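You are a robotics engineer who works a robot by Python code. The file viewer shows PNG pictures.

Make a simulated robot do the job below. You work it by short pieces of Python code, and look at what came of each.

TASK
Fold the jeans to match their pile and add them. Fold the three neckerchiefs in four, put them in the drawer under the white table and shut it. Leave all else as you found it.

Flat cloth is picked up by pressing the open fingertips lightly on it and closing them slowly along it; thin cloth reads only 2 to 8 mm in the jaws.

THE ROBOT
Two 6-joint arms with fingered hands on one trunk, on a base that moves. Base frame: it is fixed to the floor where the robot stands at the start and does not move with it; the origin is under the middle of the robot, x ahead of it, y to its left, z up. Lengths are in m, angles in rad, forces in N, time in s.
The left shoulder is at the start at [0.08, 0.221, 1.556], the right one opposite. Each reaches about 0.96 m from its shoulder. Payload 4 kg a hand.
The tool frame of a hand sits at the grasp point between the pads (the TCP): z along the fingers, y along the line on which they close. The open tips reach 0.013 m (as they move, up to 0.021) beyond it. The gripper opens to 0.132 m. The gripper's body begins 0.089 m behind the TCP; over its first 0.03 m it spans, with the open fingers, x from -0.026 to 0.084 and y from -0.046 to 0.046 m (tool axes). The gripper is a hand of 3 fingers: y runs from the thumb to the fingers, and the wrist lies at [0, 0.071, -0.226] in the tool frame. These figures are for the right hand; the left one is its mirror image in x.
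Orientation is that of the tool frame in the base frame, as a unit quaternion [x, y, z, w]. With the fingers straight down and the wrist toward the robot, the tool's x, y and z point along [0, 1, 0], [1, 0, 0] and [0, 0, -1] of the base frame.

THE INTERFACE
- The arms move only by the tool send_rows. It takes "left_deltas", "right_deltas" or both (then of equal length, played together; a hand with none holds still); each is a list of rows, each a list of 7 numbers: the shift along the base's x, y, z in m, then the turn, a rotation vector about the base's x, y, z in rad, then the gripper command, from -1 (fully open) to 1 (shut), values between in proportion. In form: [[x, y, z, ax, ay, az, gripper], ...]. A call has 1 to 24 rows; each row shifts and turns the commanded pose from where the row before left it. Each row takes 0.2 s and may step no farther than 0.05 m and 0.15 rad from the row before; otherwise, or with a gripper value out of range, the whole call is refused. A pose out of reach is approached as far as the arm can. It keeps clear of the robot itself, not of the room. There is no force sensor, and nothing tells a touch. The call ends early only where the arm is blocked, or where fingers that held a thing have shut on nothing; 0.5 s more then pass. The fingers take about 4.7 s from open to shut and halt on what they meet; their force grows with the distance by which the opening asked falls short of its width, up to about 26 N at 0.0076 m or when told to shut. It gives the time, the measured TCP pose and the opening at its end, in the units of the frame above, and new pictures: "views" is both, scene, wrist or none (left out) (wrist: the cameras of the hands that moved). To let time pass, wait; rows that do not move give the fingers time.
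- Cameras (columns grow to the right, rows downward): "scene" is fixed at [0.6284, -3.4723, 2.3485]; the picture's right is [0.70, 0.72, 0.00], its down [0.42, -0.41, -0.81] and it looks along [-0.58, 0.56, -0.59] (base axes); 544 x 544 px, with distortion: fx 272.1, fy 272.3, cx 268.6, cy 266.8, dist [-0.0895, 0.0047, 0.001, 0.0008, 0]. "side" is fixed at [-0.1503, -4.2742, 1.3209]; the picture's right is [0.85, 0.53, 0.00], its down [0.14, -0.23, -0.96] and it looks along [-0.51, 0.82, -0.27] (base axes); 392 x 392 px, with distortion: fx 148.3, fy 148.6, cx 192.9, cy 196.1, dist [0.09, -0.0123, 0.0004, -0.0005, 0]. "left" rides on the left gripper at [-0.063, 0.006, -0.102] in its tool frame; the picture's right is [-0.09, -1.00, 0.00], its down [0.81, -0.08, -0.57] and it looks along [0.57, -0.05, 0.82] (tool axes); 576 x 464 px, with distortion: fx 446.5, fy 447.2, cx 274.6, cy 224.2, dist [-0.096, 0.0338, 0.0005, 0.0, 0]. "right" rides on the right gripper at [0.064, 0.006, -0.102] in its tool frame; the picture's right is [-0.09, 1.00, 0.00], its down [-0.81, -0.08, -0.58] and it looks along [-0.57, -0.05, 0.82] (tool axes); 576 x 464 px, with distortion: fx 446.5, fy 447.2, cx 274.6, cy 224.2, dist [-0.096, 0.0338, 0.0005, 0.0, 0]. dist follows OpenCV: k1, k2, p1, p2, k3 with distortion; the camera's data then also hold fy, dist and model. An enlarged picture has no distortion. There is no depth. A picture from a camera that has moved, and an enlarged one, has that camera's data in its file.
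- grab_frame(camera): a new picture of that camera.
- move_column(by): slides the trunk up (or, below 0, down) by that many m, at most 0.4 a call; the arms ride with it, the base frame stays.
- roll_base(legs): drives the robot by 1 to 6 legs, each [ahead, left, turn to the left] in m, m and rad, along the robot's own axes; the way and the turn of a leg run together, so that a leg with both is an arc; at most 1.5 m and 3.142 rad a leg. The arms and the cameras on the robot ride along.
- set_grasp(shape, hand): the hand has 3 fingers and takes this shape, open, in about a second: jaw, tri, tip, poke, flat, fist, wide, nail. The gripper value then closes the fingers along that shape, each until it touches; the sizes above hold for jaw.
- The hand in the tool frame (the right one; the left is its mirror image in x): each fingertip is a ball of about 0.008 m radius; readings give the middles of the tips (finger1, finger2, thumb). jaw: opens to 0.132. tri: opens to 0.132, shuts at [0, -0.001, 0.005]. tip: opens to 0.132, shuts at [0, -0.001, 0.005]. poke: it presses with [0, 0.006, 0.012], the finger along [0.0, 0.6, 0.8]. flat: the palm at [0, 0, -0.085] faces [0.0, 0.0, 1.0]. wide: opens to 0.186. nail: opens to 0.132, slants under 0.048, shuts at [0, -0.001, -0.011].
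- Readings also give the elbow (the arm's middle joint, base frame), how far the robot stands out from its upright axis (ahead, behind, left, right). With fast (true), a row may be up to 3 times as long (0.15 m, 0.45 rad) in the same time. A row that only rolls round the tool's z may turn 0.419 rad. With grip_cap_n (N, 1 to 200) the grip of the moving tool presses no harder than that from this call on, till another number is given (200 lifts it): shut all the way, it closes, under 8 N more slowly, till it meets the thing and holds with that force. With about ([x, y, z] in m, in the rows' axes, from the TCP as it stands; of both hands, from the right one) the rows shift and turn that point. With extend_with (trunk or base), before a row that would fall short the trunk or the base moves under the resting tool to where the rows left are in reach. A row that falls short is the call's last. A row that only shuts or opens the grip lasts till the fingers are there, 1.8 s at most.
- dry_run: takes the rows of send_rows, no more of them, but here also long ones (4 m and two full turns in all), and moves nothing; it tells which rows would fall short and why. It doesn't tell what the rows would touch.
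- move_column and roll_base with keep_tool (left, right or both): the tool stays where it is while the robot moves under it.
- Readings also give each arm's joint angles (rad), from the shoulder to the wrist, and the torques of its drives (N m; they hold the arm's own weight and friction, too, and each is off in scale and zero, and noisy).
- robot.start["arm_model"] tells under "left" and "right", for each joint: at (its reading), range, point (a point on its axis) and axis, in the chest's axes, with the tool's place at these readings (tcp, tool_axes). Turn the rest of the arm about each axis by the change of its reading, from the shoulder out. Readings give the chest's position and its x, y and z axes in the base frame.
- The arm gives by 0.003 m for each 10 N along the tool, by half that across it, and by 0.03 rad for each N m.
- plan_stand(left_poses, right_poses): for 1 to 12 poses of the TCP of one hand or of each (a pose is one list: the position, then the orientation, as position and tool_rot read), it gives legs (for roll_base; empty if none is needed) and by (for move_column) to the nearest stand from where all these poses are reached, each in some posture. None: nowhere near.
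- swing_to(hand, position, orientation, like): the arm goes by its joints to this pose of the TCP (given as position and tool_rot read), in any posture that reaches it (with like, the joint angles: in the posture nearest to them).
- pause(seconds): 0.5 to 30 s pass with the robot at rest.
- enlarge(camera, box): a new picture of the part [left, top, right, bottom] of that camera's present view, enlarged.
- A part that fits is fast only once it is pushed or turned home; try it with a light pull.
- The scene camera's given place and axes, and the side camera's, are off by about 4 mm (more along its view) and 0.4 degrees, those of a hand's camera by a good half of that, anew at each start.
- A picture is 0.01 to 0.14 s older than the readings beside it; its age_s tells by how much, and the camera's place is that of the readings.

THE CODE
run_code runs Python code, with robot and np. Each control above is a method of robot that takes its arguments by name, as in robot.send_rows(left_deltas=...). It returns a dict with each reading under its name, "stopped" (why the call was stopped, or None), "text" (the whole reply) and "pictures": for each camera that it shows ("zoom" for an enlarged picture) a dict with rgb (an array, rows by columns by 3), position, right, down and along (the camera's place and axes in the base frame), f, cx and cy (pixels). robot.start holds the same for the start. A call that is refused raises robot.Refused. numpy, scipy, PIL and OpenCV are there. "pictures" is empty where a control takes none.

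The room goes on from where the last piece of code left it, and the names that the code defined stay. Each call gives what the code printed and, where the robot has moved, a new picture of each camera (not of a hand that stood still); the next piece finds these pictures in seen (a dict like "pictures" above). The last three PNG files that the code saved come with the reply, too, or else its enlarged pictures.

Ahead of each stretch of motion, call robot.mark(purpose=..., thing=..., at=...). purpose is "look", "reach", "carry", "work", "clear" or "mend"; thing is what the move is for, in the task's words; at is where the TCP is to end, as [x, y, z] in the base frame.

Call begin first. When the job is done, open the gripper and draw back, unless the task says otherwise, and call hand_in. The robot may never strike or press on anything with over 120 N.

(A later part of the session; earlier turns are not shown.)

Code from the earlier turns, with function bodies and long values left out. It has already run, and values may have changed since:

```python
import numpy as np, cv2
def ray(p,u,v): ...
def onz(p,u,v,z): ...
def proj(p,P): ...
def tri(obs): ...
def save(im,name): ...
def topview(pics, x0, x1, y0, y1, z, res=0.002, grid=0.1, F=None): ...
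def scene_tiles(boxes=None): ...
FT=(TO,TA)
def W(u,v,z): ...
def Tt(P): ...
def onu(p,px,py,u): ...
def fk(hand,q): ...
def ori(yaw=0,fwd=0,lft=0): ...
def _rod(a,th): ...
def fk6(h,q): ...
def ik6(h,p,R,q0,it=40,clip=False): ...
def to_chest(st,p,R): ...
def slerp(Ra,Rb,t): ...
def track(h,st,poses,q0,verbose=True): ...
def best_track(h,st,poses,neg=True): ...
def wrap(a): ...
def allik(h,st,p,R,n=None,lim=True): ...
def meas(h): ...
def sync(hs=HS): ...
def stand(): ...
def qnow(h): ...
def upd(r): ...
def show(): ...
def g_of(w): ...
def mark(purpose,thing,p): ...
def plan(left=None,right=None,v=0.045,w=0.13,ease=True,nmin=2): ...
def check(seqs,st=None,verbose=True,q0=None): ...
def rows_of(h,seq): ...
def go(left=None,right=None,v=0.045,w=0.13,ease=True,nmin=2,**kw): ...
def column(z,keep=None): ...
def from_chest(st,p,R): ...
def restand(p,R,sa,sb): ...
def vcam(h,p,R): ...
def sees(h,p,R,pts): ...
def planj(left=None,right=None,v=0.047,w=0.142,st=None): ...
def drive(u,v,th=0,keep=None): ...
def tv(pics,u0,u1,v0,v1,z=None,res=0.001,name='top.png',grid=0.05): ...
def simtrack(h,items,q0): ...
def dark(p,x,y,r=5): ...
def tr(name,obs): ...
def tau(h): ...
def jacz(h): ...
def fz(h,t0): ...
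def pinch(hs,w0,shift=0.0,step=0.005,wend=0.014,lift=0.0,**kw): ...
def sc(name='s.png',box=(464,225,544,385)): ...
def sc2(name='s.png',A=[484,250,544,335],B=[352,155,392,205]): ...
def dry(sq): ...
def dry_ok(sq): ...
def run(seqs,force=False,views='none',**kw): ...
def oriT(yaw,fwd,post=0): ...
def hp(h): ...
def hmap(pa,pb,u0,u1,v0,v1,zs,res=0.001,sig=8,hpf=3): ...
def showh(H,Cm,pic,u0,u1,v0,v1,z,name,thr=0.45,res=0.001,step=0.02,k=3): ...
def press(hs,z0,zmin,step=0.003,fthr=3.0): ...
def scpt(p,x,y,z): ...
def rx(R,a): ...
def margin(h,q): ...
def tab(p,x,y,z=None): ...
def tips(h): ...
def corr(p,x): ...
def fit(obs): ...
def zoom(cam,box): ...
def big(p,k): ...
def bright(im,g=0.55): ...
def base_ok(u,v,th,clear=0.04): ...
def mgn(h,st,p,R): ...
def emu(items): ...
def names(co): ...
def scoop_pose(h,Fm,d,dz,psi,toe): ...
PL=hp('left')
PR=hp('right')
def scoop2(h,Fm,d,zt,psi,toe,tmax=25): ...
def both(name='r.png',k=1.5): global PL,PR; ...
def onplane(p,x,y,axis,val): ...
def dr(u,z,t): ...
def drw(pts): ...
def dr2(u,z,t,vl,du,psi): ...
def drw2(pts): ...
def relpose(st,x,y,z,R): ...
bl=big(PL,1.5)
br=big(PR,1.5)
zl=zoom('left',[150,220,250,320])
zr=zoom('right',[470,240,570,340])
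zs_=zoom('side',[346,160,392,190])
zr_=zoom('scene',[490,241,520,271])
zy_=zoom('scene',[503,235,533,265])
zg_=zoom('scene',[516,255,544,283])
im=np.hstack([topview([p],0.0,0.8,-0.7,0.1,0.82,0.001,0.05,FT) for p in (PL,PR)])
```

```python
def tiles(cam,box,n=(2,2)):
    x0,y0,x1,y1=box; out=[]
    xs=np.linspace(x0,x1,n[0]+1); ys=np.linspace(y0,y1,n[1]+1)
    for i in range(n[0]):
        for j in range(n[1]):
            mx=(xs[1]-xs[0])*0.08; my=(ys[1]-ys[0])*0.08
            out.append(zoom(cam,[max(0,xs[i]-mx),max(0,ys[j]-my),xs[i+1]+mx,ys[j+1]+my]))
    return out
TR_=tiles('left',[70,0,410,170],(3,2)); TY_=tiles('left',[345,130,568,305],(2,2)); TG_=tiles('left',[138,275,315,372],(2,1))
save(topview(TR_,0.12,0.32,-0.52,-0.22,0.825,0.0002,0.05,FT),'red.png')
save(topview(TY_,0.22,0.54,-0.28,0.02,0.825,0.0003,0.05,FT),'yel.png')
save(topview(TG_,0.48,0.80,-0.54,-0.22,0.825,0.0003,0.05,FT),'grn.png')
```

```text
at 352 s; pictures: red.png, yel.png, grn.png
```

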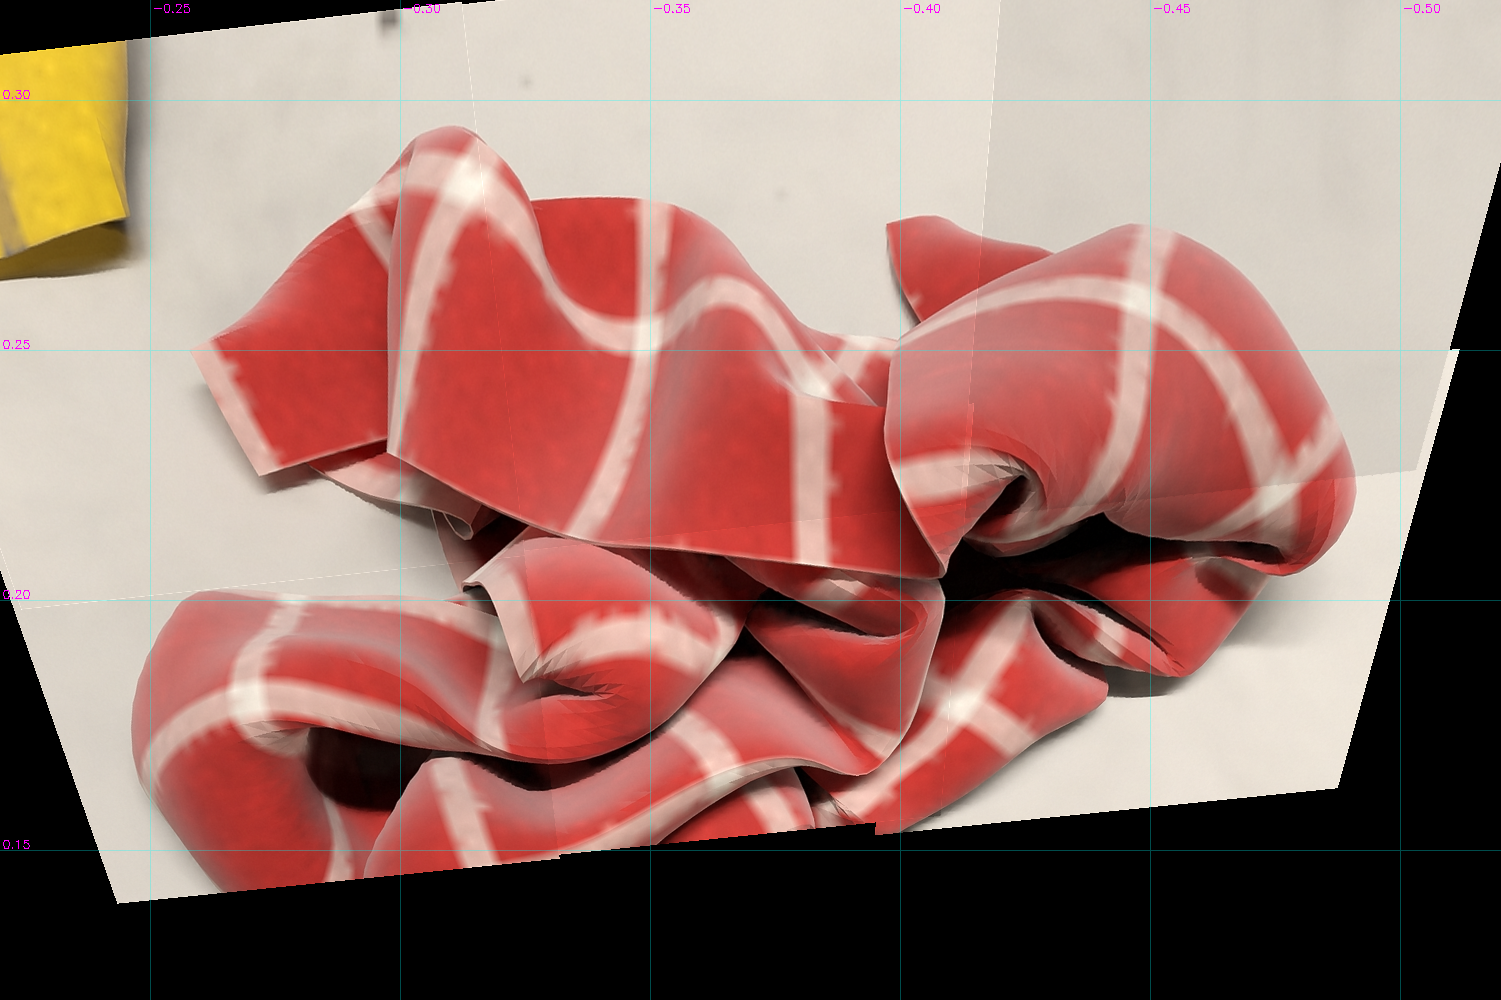

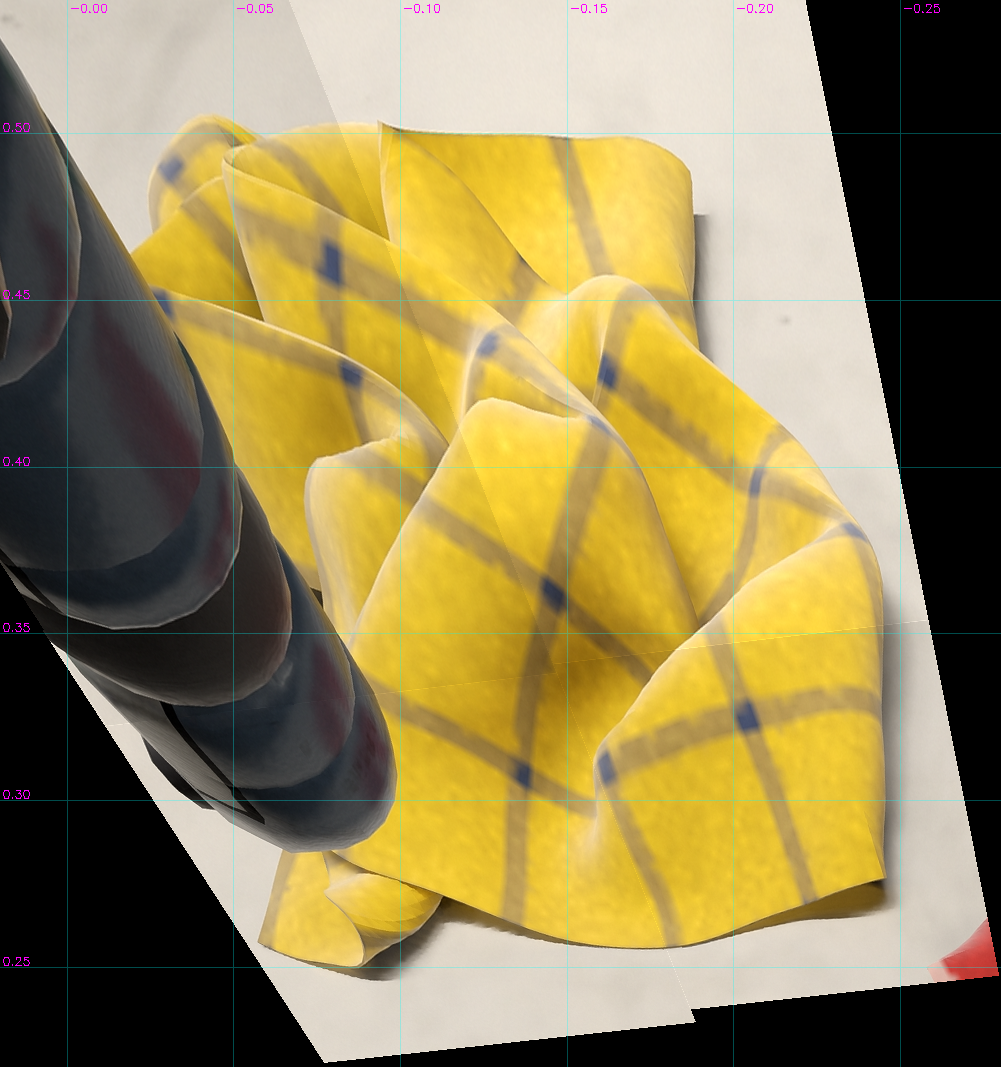

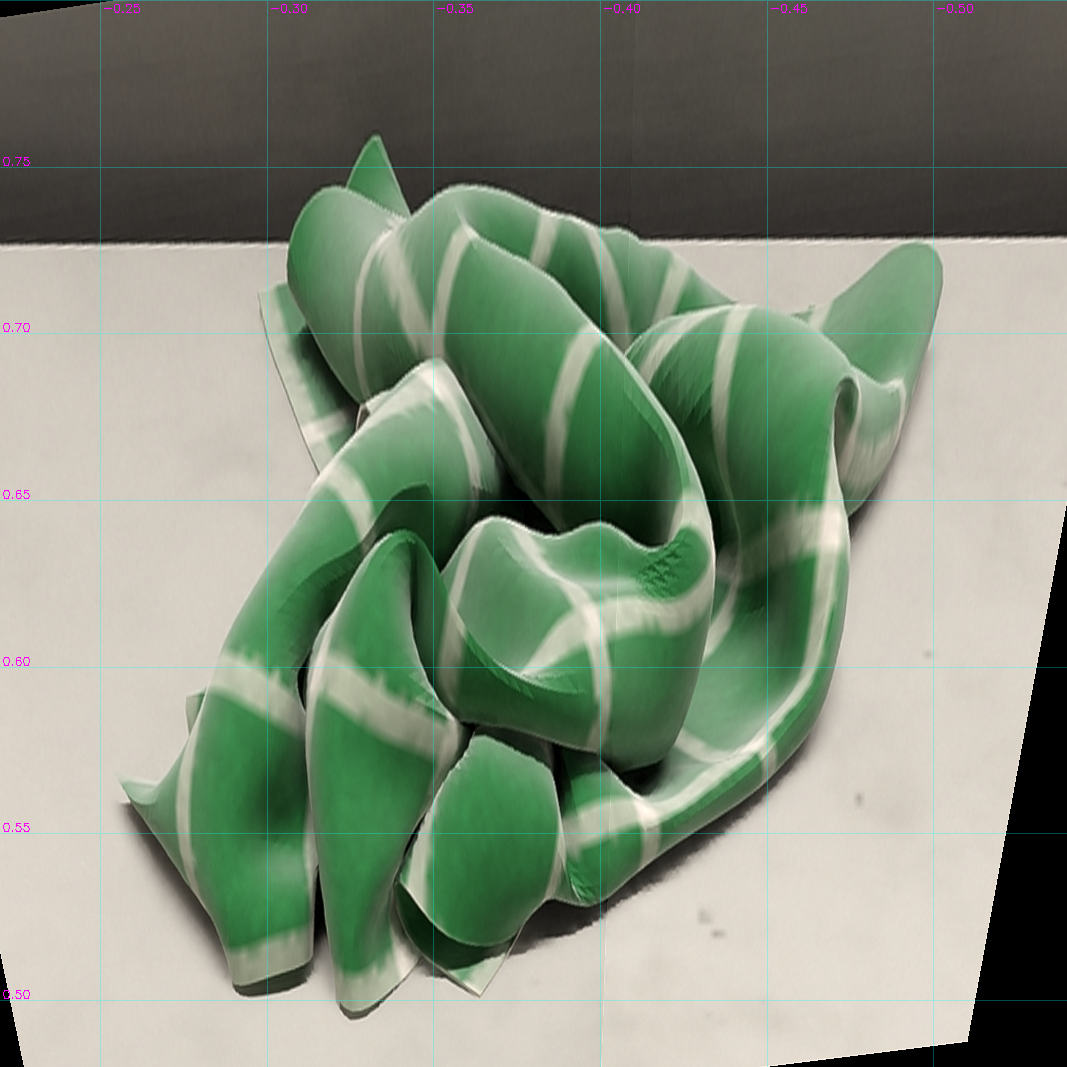

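```python
for P_ in ((0.0,-0.31,0.705),(0.03,-0.52,0.66),(0.03,-0.1,0.78)): print(proj(seen['scene'],W(*P_)).round(0),proj(seen['side'],W(*P_)).round(0))
zd1=big(zoom('scene',[466,238,502,274]),2); zd2=big(zoom('side',[318,170,348,200]),2.5)
save(bright(zd1['rgb'],0.7),'a.png'); save(bright(zd2['rgb'],0.7),'b.png')
```

```text
[479. 255.] [328. 182.]
[480. 268.] [334. 186.]
[485. 243.] [326. 177.]
at 352 s; pictures: a.png, b.png
```

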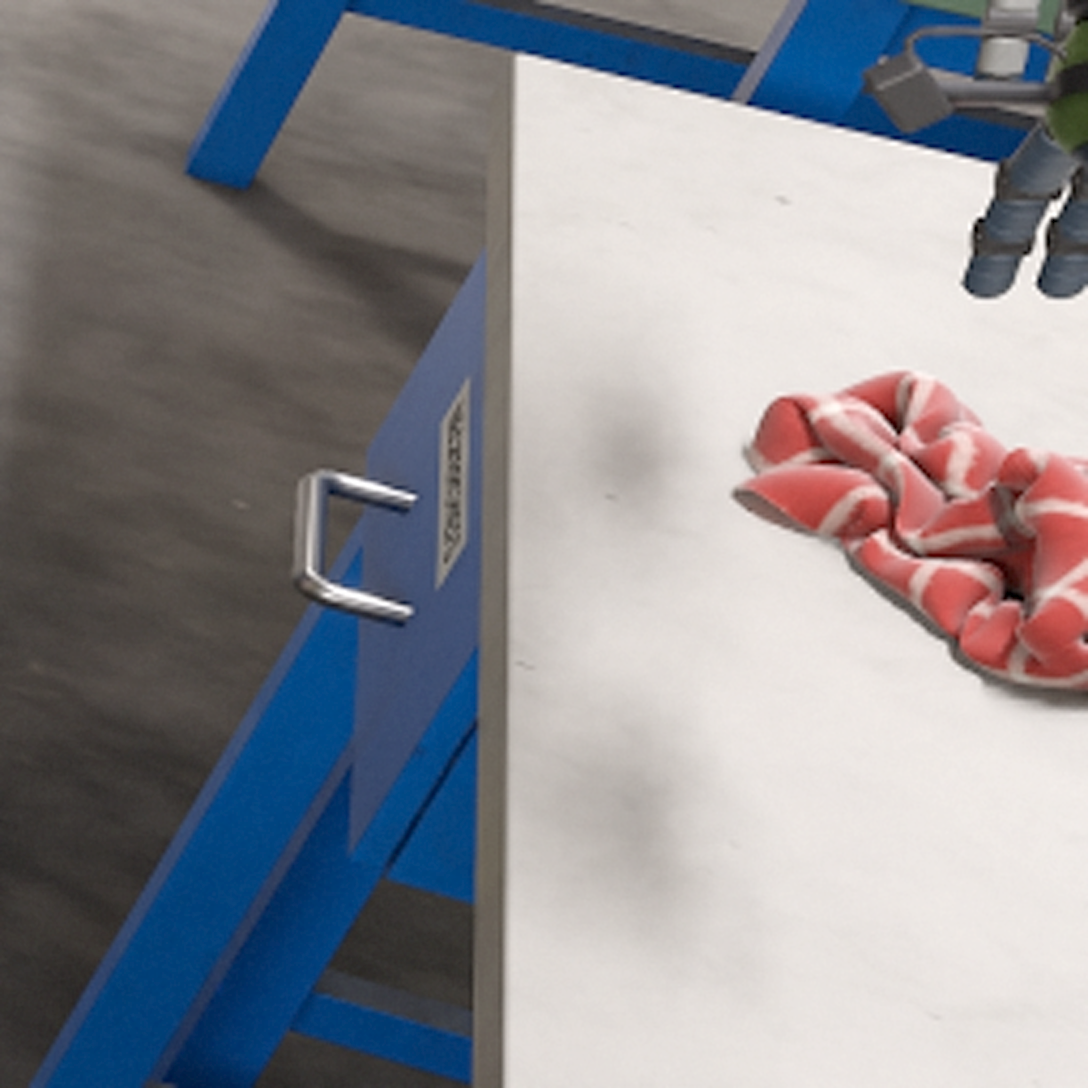

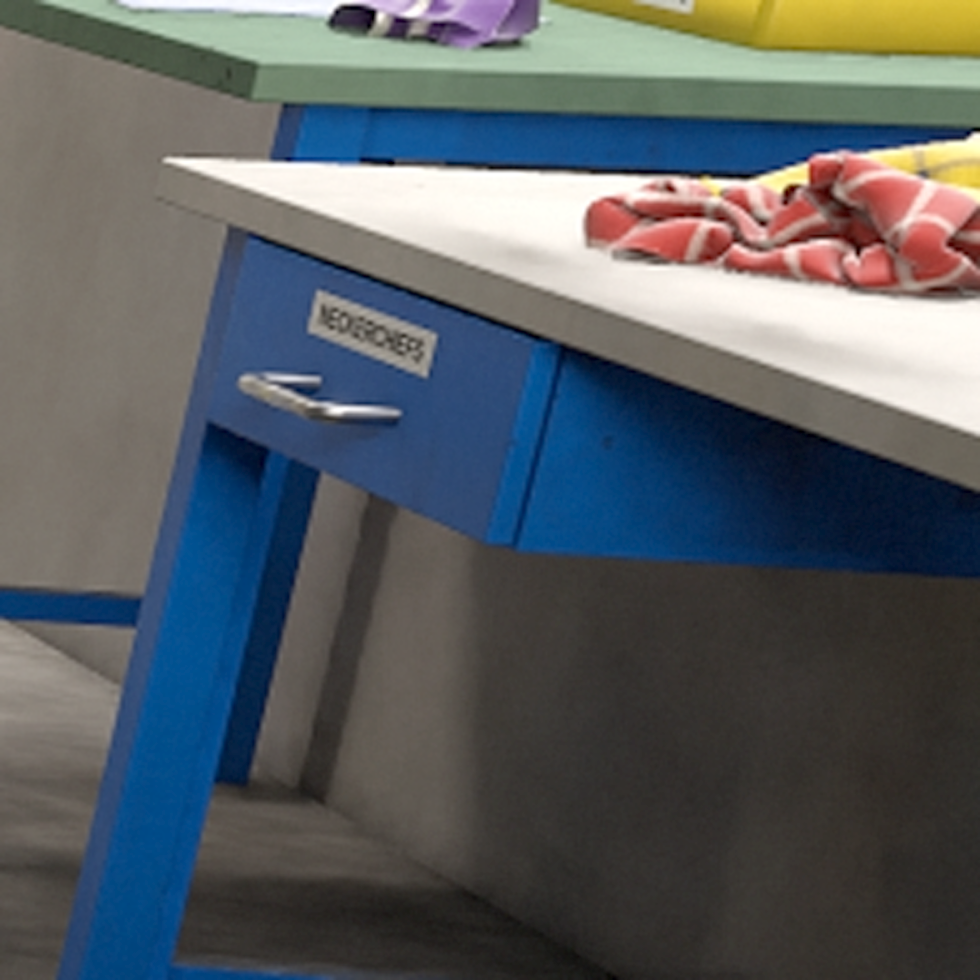

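```python
hA=tr('bar far',[(zd1,313,482),(zd2,247,381)]); hB=tr('bar near',[(zd1,308,585),(zd2,308,410)])
fA=tr('foot far',[(zd1,413,499),(zd2,319,381)]); fB=tr('foot near',[(zd1,410,611),(zd2,400,414)])
cB=tr('front near bottom',[(zd1,350,853),(zd2,489,543)]); cA=tr('front far bottom',[(zd1,369,448),(zd2,210,422)])
cC=tr('front back edge',[(zd1,384,866),(zd2,516,546)])
tc=tr('table corner',[(zd1,516,54),(zd2,164,158)])
print('table edge',tab(zd1,508,1000),tab(zd1,513,500))
```

```text
bar far [-0.0068 -0.2219  0.6926] [0.0021, 0.0021]
bar near [-0.007  -0.3244  0.6902] [0.0001, 0.0001]
foot far [ 0.0337 -0.2162  0.6944] [0.0024, 0.0024]
foot near [ 0.0343 -0.3353  0.6941] [0.003, 0.003]
front near bottom [ 0.0351 -0.4849  0.6407] [0.0037, 0.0037]
front far bottom [ 0.037  -0.0557  0.6387] [0.0043, 0.0043]
front back edge [ 0.0486 -0.4862  0.6399] [0.0035, 0.0035]
table corner [0.0304 0.0909 0.8013] [0.0024, 0.0024]
table edge [ 0.02789448 -0.87419182  0.803     ] [ 0.02840724 -0.41874317  0.803     ]
at 352 s; pictures: none, as the robot has not moved
```

```python
HB=np.array([-0.005,-0.283,0.693])
def col_clear(st,open_u=-0.42,m=0.04):
    c,s=np.cos(st[2]),np.sin(st[2])
    for x in np.linspace(-0.22,-0.06,4):
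        for y in np.linspace(-0.12,0.12,5):
            u_,v_=st[0]+c*x-s*y,st[1]+s*x+c*y
            if u_>open_u-m and -0.50-m<v_<-0.06+m: return False
    return True
res=[]
for th in (0,15,30):
  for u in (-0.45,-0.55,-0.62,-0.7):
    for v in (-0.5,-0.6,-0.7):
      for z in (1.3,1.38,1.45):
        st=(u,v,np.radians(th),z)
        if not col_clear(st): continue
        for tl in (55,70):
            m=[mgn('left',st,HB-[d,0,0],oriT(0,tl,0))[0] for d in (0,0.18,0.36)]
            res.append((round(min(m),2),u,v,th,z,tl,np.round(m,2)))
res.sort(key=lambda r:-r[0])
for r in res[:24]: print(r)
```

```text
(np.float64(0.26), -0.45, -0.7, 30, 1.45, 70, array([0.26, 0.32, 0.26]))
(np.float64(0.16), -0.7, -0.7, 15, 1.3, 55, array([0.34, 0.54, 0.16]))
(np.float64(0.16), -0.45, -0.7, 30, 1.45, 55, array([0.45, 0.3 , 0.16]))
(np.float64(0.15), -0.7, -0.7, 0, 1.38, 55, array([0.15, 0.48, 0.15]))
(np.float64(0.15), -0.55, -0.7, 15, 1.45, 55, array([0.23, 0.36, 0.15]))
(np.float64(0.14), -0.62, -0.7, 0, 1.38, 70, array([0.59, 0.29, 0.14]))
(np.float64(0.14), -0.45, -0.7, 15, 1.45, 55, array([0.54, 0.21, 0.14]))
(np.float64(0.14), -0.45, -0.7, 30, 1.38, 70, array([0.53, 0.19, 0.14]))
(np.float64(0.13), -0.62, -0.7, 30, 1.3, 55, array([0.48, 0.5 , 0.13]))
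(np.float64(0.12), -0.62, -0.7, 15, 1.38, 70, array([0.31, 0.37, 0.12]))
(np.float64(0.12), -0.55, -0.7, 30, 1.38, 70, array([0.36, 0.36, 0.12]))
(np.float64(0.11), -0.55, -0.7, 15, 1.38, 70, array([0.63, 0.24, 0.11]))
(np.float64(0.11), -0.7, -0.7, 15, 1.3, 70, array([0.39, 0.46, 0.11]))
(np.float64(0.1), -0.62, -0.7, 15, 1.38, 55, array([0.38, 0.41, 0.1 ]))
(np.float64(0.1), -0.55, -0.7, 30, 1.38, 55, array([0.43, 0.39, 0.1 ]))
(np.float64(0.09), -0.55, -0.7, 0, 1.38, 55, array([0.55, 0.19, 0.09]))
(np.float64(0.09), -0.55, -0.7, 0, 1.45, 55, array([0.52, 0.29, 0.09]))
(np.float64(0.09), -0.62, -0.7, 0, 1.38, 55, array([0.67, 0.31, 0.09]))
(np.float64(0.09), -0.7, -0.7, 0, 1.3, 55, array([0.69, 0.42, 0.09]))
(np.float64(0.09), -0.45, -0.7, 15, 1.38, 55, array([0.43, 0.11, 0.09]))
(np.float64(0.09), -0.62, -0.7, 30, 1.3, 70, array([0.5 , 0.42, 0.09]))
(np.float64(0.07), -0.7, -0.7, 0, 1.3, 70, array([0.69, 0.35, 0.07]))
(np.float64(0.07), -0.45, -0.6, 30, 1.45, 70, array([0.48, 0.15, 0.07]))
(np.float64(0.06), -0.45, -0.7, 30, 1.38, 55, array([0.58, 0.2 , 0.06]))
at 352 s; pictures: none, as the robot has not moved
```

```python
res=[]
for th in (20,35,50):
  for u in (-0.25,-0.35,-0.45,-0.55):
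    for v in (-0.68,-0.76,-0.84):
      for z in (1.38,1.45,1.52):
        st=(u,v,np.radians(th),z)
        if not col_clear(st): continue
        for tl in (50,65):
            m=[mgn('left',st,HB-[d,0,0],oriT(0,tl,0))[0] for d in (0,0.18,0.38)]
            res.append((round(min(m),2),u,v,th,z,tl,np.round(m,2)))
res.sort(key=lambda r:-r[0])
for r in res[:24]: print(r)
```

```text
(np.float64(0.52), -0.25, -0.84, 50, 1.38, 65, array([0.66, 0.52, 0.59]))
(np.float64(0.48), -0.25, -0.84, 50, 1.38, 50, array([0.68, 0.48, 0.55]))
(np.float64(0.46), -0.35, -0.84, 35, 1.38, 65, array([0.66, 0.46, 0.48]))
(np.float64(0.46), -0.35, -0.84, 50, 1.38, 50, array([0.46, 0.56, 0.48]))
(np.float64(0.45), -0.35, -0.84, 35, 1.38, 50, array([0.7 , 0.45, 0.45]))
(np.float64(0.42), -0.25, -0.76, 50, 1.45, 65, array([0.51, 0.42, 0.5 ]))
(np.float64(0.41), -0.45, -0.84, 20, 1.38, 50, array([0.65, 0.46, 0.41]))
(np.float64(0.38), -0.35, -0.84, 50, 1.38, 65, array([0.38, 0.56, 0.55]))
(np.float64(0.37), -0.35, -0.76, 35, 1.45, 65, array([0.47, 0.37, 0.37]))
(np.float64(0.36), -0.25, -0.84, 35, 1.38, 50, array([0.53, 0.41, 0.36]))
(np.float64(0.36), -0.25, -0.84, 35, 1.45, 50, array([0.6 , 0.5 , 0.36]))
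(np.float64(0.36), -0.25, -0.76, 50, 1.45, 50, array([0.59, 0.36, 0.44]))
(np.float64(0.35), -0.45, -0.84, 35, 1.38, 50, array([0.35, 0.56, 0.41]))
(np.float64(0.34), -0.35, -0.76, 50, 1.38, 65, array([0.65, 0.36, 0.34]))
(np.float64(0.33), -0.35, -0.76, 35, 1.45, 50, array([0.61, 0.33, 0.34]))
(np.float64(0.33), -0.25, -0.84, 50, 1.45, 50, array([0.33, 0.58, 0.57]))
(np.float64(0.31), -0.45, -0.84, 20, 1.38, 65, array([0.58, 0.47, 0.31]))
(np.float64(0.31), -0.25, -0.68, 50, 1.52, 50, array([0.37, 0.31, 0.42]))
(np.float64(0.3), -0.25, -0.76, 50, 1.38, 65, array([0.46, 0.3 , 0.47]))
(np.float64(0.29), -0.45, -0.76, 20, 1.45, 50, array([0.49, 0.36, 0.29]))
(np.float64(0.29), -0.45, -0.84, 35, 1.38, 65, array([0.29, 0.55, 0.46]))
(np.float64(0.28), -0.35, -0.84, 35, 1.45, 50, array([0.28, 0.54, 0.55]))
(np.float64(0.28), -0.25, -0.76, 50, 1.38, 50, array([0.49, 0.28, 0.36]))
(np.float64(0.27), -0.35, -0.68, 50, 1.45, 65, array([0.44, 0.29, 0.27]))
at 352 s; pictures: none, as the robot has not moved
```

```python
mark('reach','drawer handle',HB)
drive(-0.30,-0.78,np.radians(38)); column(1.44); show()
RH=oriT(0,62,0)
pre=HB-0.07*RH[:,2]
sq=planj(left=[(pre,RH,g_of(0.05))]); check(sq); print(np.array([s[0] for s in sq['left']]).round(3)[::2]); print(dry(sq)['text'])
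```

```text
t 356.2 stand [-0.303 -0.775  0.652  1.44 ]
  left p [-0.0728 -0.3578  0.9121] z [ 0.19  0.14 -0.97] y [ 0.61 -0.79  0.  ] w 0.132 dcmd [0. 0. 0.] q [-0.32 -0.16  2.04 -0.76 -1.83 -1.38]
  right p [ 0.1468 -0.6429  0.9111] z [ 0.16  0.18 -0.97] y [-0.74  0.68  0.  ] w 0.1304 dcmd [0. 0. 0.] q [-0.37 -0.17  2.05 -0.74 -1.74 -1.47]
check left rows 14 margin 0.21 at row 0 joint 4 wrist 1.02 elbow z 1.06 dq 0.09 q_end [ 0.44 -0.1   1.26  0.4  -1.02 -1.28]
[[-0.071 -0.356  0.9  ]
 [-0.066 -0.351  0.854]
 [-0.062 -0.348  0.814]
 [-0.058 -0.343  0.782]
 [-0.055 -0.334  0.758]
 [-0.055 -0.317  0.741]
 [-0.063 -0.291  0.729]]
every row is in reach
left fingertips at the last pose, as now bent (base frame): [[0.52, 0.016, 0.788], [0.514, 0.039, 0.788], [0.448, 0.013, 0.656]]
at 356 s; pictures: scene, right, left, side
```

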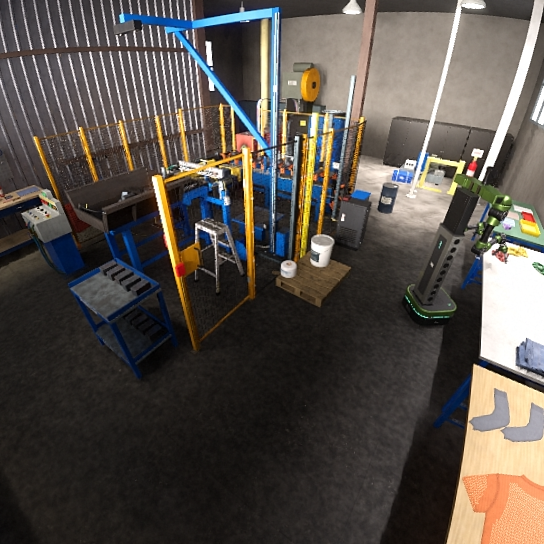

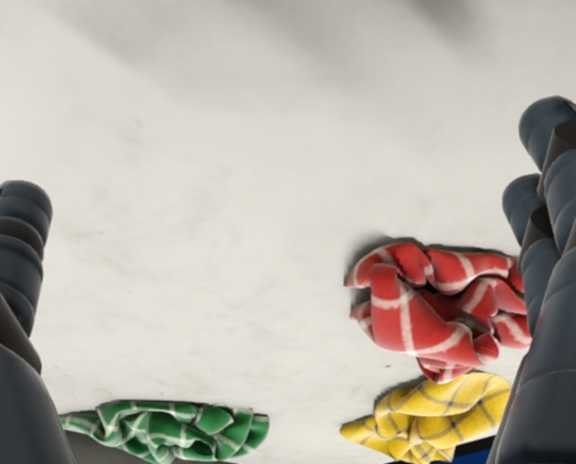

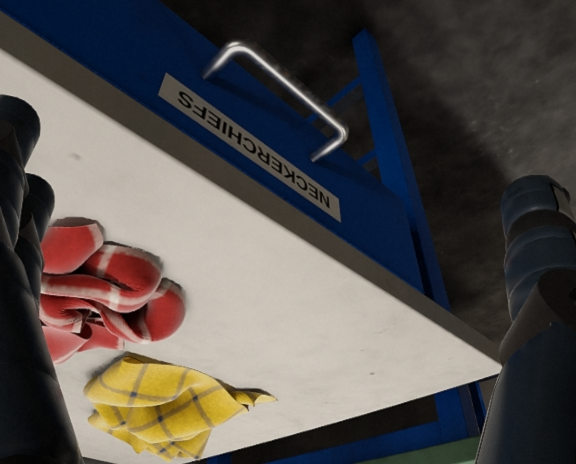

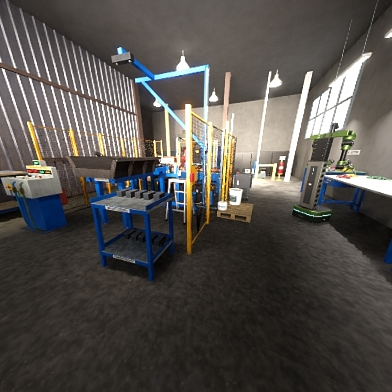

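```python
PB_L=hp('left'); PB_R=hp('right')
zh=zoom('left',[190,25,370,175]); save(big(zh,2)['rgb'],'a.png')
fA=tr('foot far',[(zd1,413,499),(zd2,319,381),(PB_L,313,158)]); fB=tr('foot near',[(zd1,410,611),(zd2,400,414),(PB_L,206,76)])
hA=tr('bar far',[(zd1,313,482),(zd2,247,381),(PB_L,343,135)]); hB=tr('bar near',[(zd1,308,585),(zd2,308,410),(PB_L,236,46)])
tr('table corner',[(zd1,516,54),(zd2,164,158),(PB_L,500,372)])
ZY2=zoom('left',[70,335,290,464]); ZR2=zoom('right',[335,225,535,390]); ZR3=zoom('left',[30,205,200,370]); ZG2=zoom('right',[55,385,280,464]); ZY3=zoom('right',[330,360,520,464])
r180=lambda p,k=1.4: big(p,k)['rgb'][::-1,::-1]
save(np.hstack([cv2.resize(r180(p),(806,646)) for p in (ZR2,ZR3)]),'b.png'); save(np.hstack([cv2.resize(r180(p),(806,646)) for p in (ZY2,ZY3)]),'c.png')
```

```text
foot far [ 0.0326 -0.2208  0.6956] [0.0028, 0.0024, 0.0005]
foot near [ 0.0336 -0.3373  0.6946] [0.003, 0.0031, 0.0005]
bar far [-0.0046 -0.2201  0.6926] [0.0036, 0.0015, 0.0035]
bar near [-0.0071 -0.335   0.6943] [0.0018, 0.0046, 0.0058]
table corner [0.0302 0.0764 0.8041] [0.0057, 0.0036, 0.0069]
at 356 s; pictures: a.png, b.png, c.png
```

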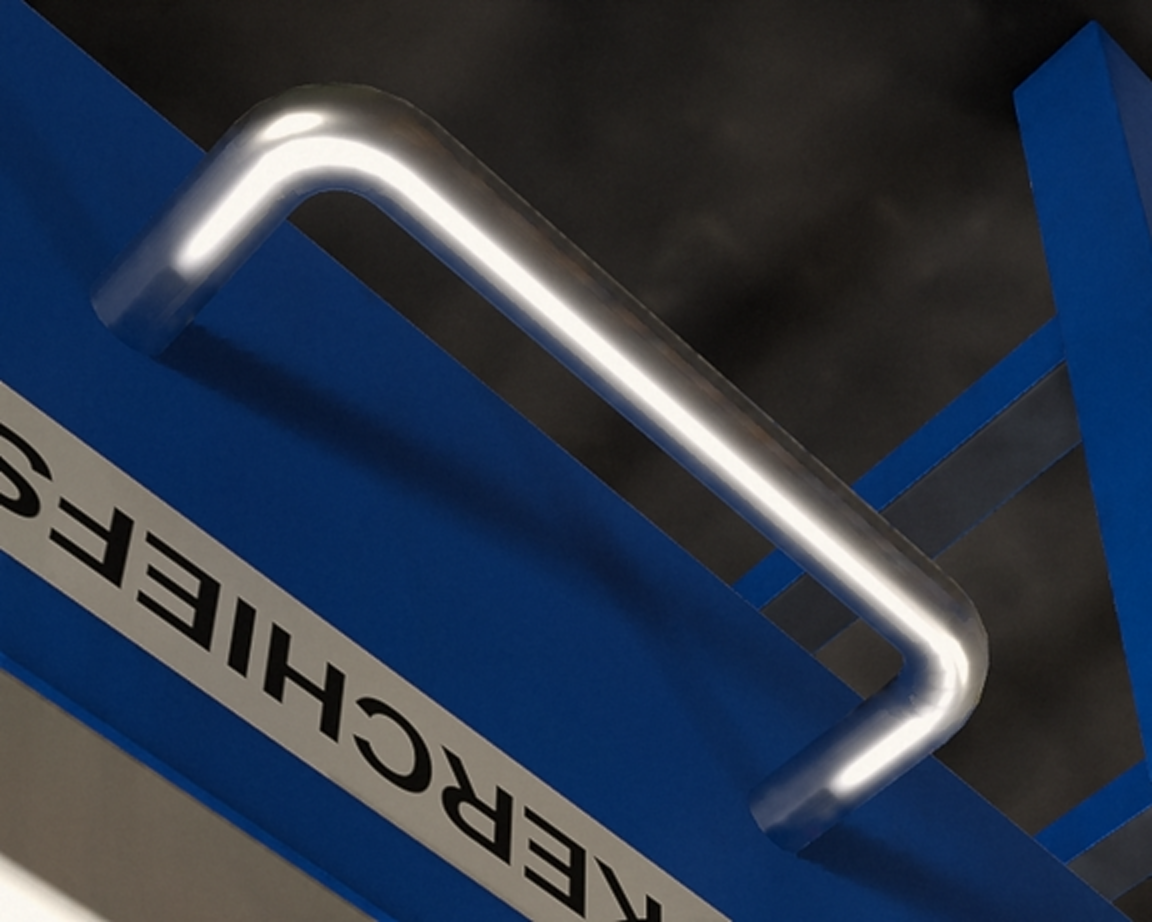

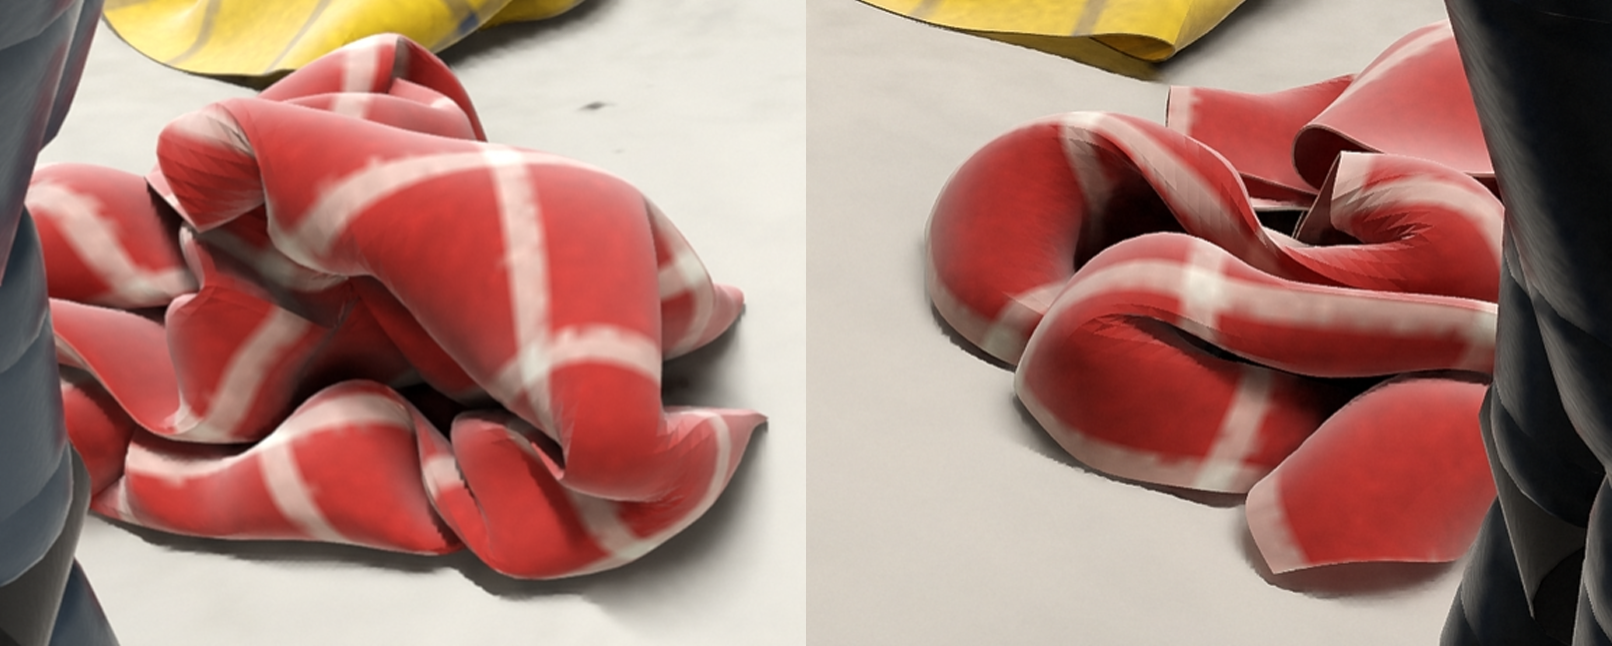

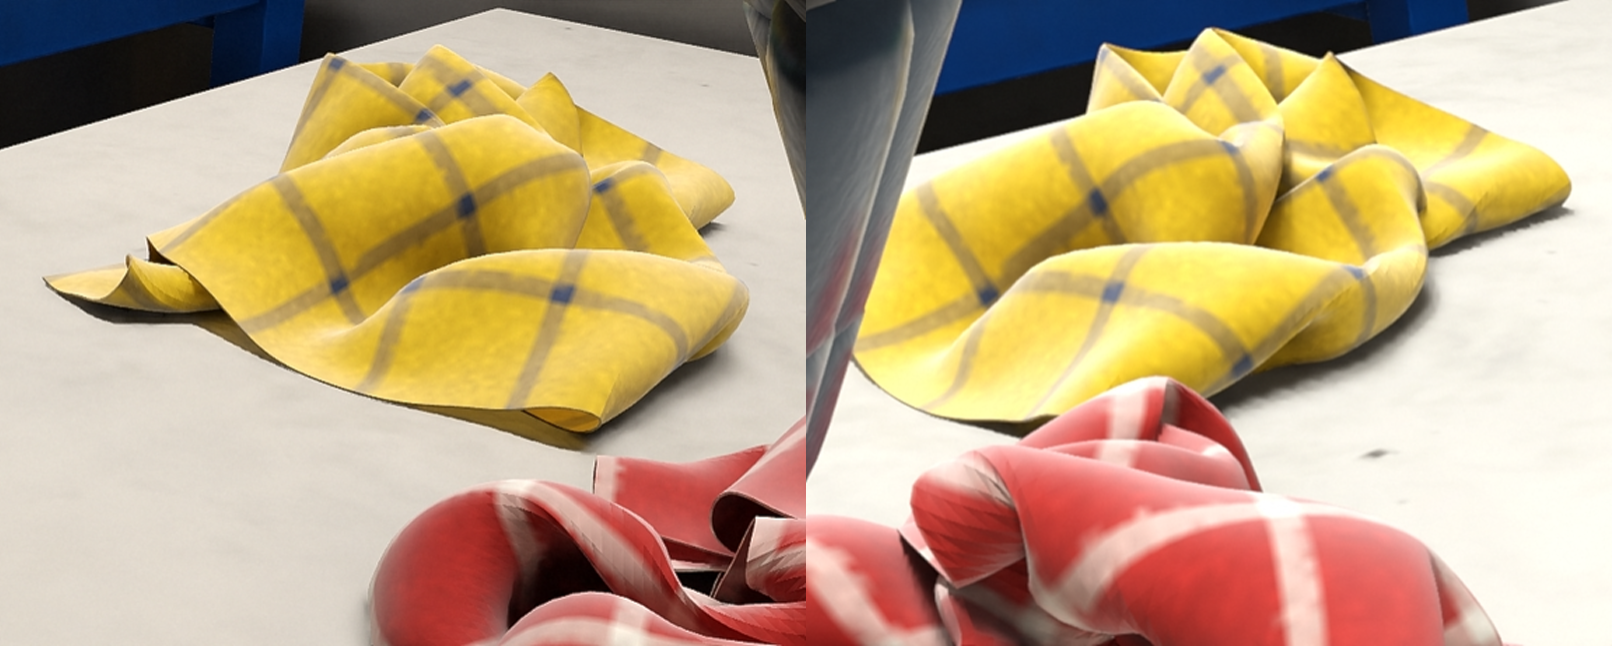

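```python
HB=np.array([-0.008,-0.279,0.694]); RH=oriT(0,65,0)
pre=HB-0.045*RH[:,2]
sq=planj(left=[(np.array([-0.10,-0.32,0.78]),oriT(-15,48,0),g_of(0.036)),(pre,RH,g_of(0.036))]); check(sq); run(sq); show()
PL=hp('left'); bl=big(PL,2); im=bl['rgb'].copy()
for t in np.linspace(-0.05,0.05,5):
    x,y=proj(bl,W(*(HB+[0,t,0]))); cv2.circle(im,(int(x),int(y)),4,(255,0,0),-1)
for P_ in (fA,fB):
    x,y=proj(bl,W(*P_)); cv2.circle(im,(int(x),int(y)),4,(0,255,0),-1)
save(bright(im,0.7),'r.png')
```

```text
check left rows 11 margin 0.21 at row 6 joint 1 wrist 0.93 elbow z 1.06 dq 0.23 q_end [ 0.42 -0.04  1.13  0.48 -0.93 -1.33]
t 359.7 stand [-0.303 -0.775  0.652  1.44 ]
  left p [-0.0479 -0.279   0.7119] z [ 0.9   0.01 -0.43] y [0.43 0.   0.9 ] w 0.0352 dcmd [ 0.9  0.1 -1.1] q [ 0.41 -0.04  1.13  0.48 -0.92 -1.32]
  right p [ 0.1464 -0.6429  0.9101] z [ 0.16  0.18 -0.97] y [-0.74  0.68  0.  ] w 0.1304 dcmd [-0.3 -0.  -1. ] q [-0.37 -0.17  2.05 -0.74 -1.74 -1.46]
at 360 s; pictures: scene, left, side, r.png
```

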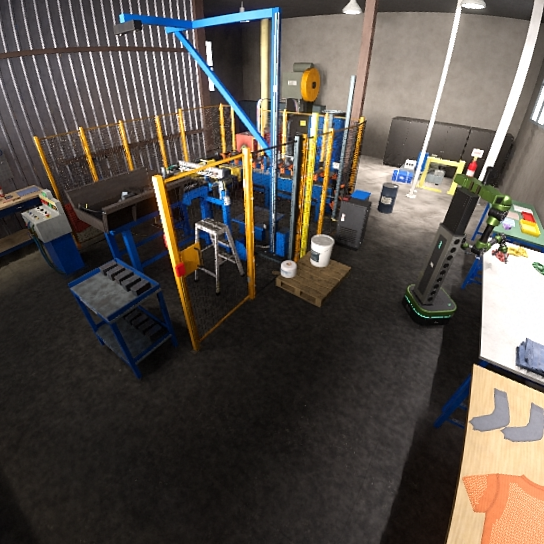

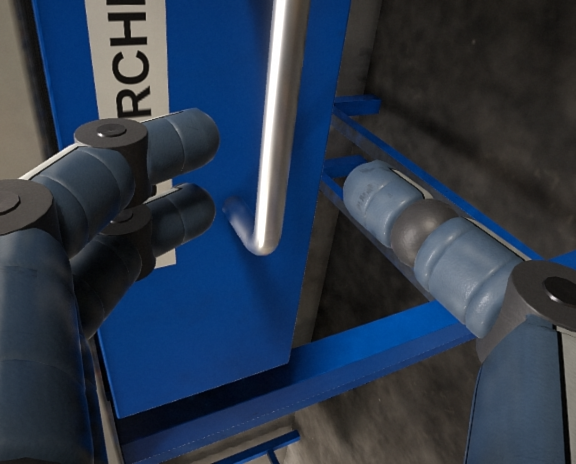

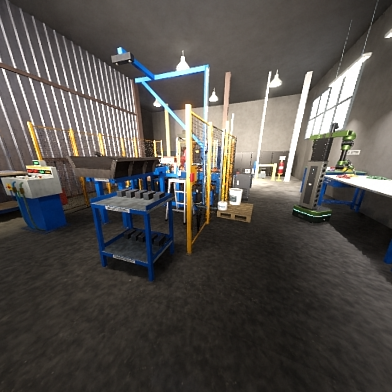

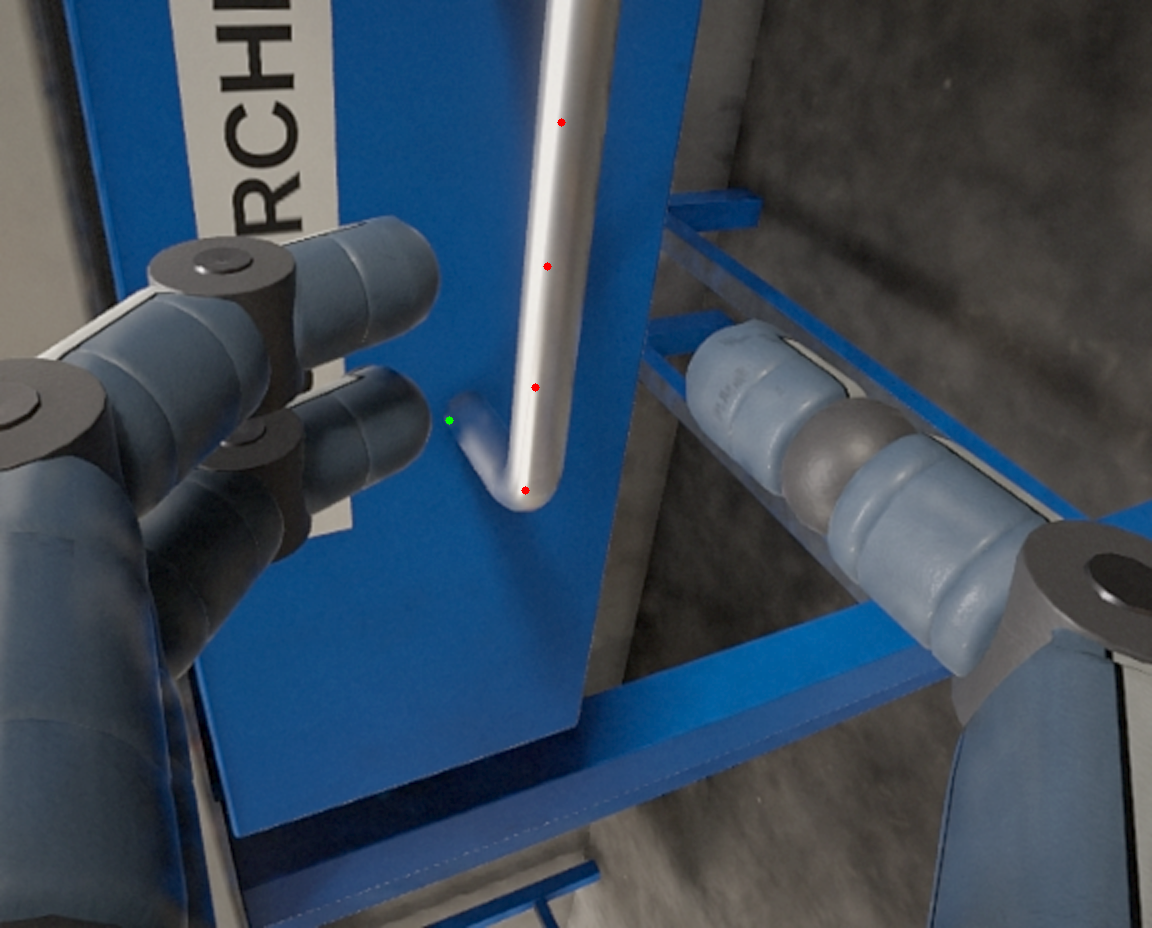

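```python
HB=np.array([-0.008,-0.279,0.6925]); pg=HB+0.007*RH[:,2]
sq=plan(left=[(pg,RH,g_of(0.036))],v=0.016,nmin=3); sq['left']+=[(pg,RH,1.0)]*2; run(sq,grip_cap_n=200); show()
t0=tau('left')
mark('work','drawer',pg-[0.3,0,0])
sq=plan(left=[(pg-[0.03,0,0],RH,1.0)],v=0.008,nmin=3); run(sq); show(); print((tau('left')-t0).round(1))
```

```text
t 363.2 stand [-0.303 -0.775  0.652  1.44 ]
  left p [ 0.0041 -0.2791  0.6856] z [ 0.9   0.   -0.43] y [ 0.43 -0.    0.9 ] w 0.0038 dcmd [ 5.8 -0.1 -3.9] q [ 0.28  0.1   0.88  0.5  -0.77 -1.26]
  right p [ 0.1473 -0.6428  0.9099] z [ 0.16  0.18 -0.97] y [-0.74  0.68  0.  ] w 0.1304 dcmd [ 0.5  0.1 -1.2] q [-0.38 -0.18  2.05 -0.74 -1.74 -1.46]
t 364.5 stand [-0.303 -0.775  0.652  1.44 ]
  left p [-0.0257 -0.2789  0.6855] z [ 0.9   0.   -0.43] y [ 0.43 -0.    0.9 ] w 0.0037 dcmd [ 6.   0.1 -4. ] q [ 0.35  0.05  0.94  0.51 -0.81 -1.33]
  right p [ 0.1471 -0.6428  0.9097] z [ 0.16  0.18 -0.97] y [-0.74  0.68  0.  ] w 0.1304 dcmd [ 0.3  0.1 -1.4] q [-0.37 -0.18  2.05 -0.74 -1.74 -1.46]
[ 0.4 -1.8  0.5 -0.  -0.   0. ]
at 365 s; pictures: scene, left, side
```

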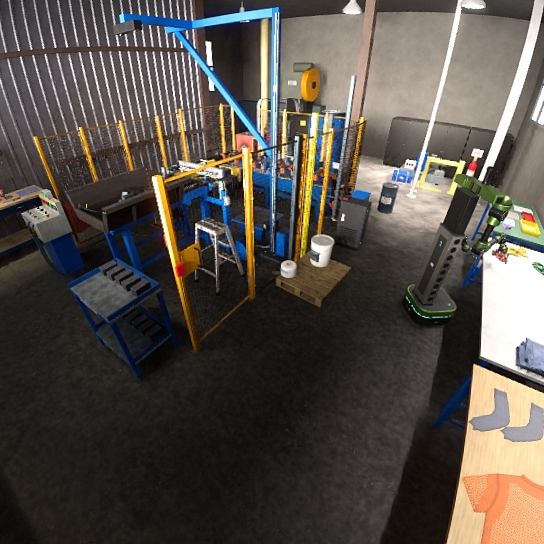

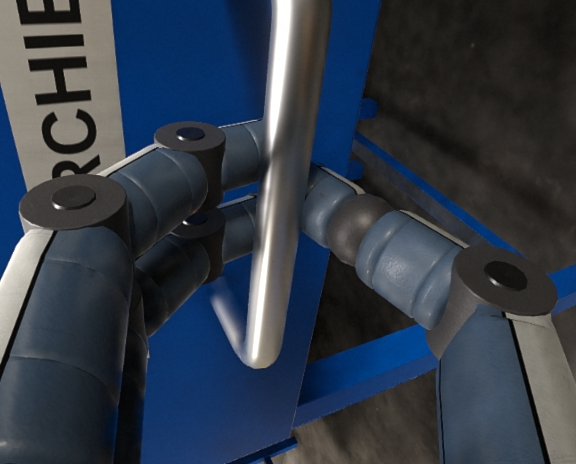

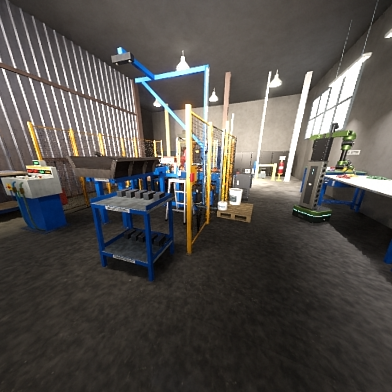

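```python
pg2=pg+[0.005,0,-0.004]
sq=plan(left=[(pg2-[0.25,0,0],RH,1.0)],v=0.025,nmin=3); run(sq); show(); print((tau('left')-t0).round(1))
zd1=big(zoom('scene',[446,228,506,288]),2); zd2=big(zoom('side',[305,160,350,205]),2.5)
save(bright(zd1['rgb'],0.7),'a.png'); save(bright(zd2['rgb'],0.7),'b.png')
```

```text
t 367.1 stand [-0.303 -0.775  0.652  1.44 ]
  left p [-0.2412 -0.2786  0.6828] z [ 0.9   0.01 -0.43] y [0.43 0.   0.9 ] w 0.0025 dcmd [ 5.5  0.4 -2.7] q [ 1.08 -0.08  1.06  0.48 -1.11 -1.97]
  right p [ 0.147  -0.6424  0.9097] z [ 0.16  0.18 -0.97] y [-0.74  0.68  0.  ] w 0.1304 dcmd [ 0.2  0.5 -1.4] q [-0.37 -0.18  2.05 -0.74 -1.74 -1.46]
[-0.4 -2.8 -0.3 -1.2 -0.8 -0.3]
at 367 s; pictures: scene, left, side, a.png, b.png
```

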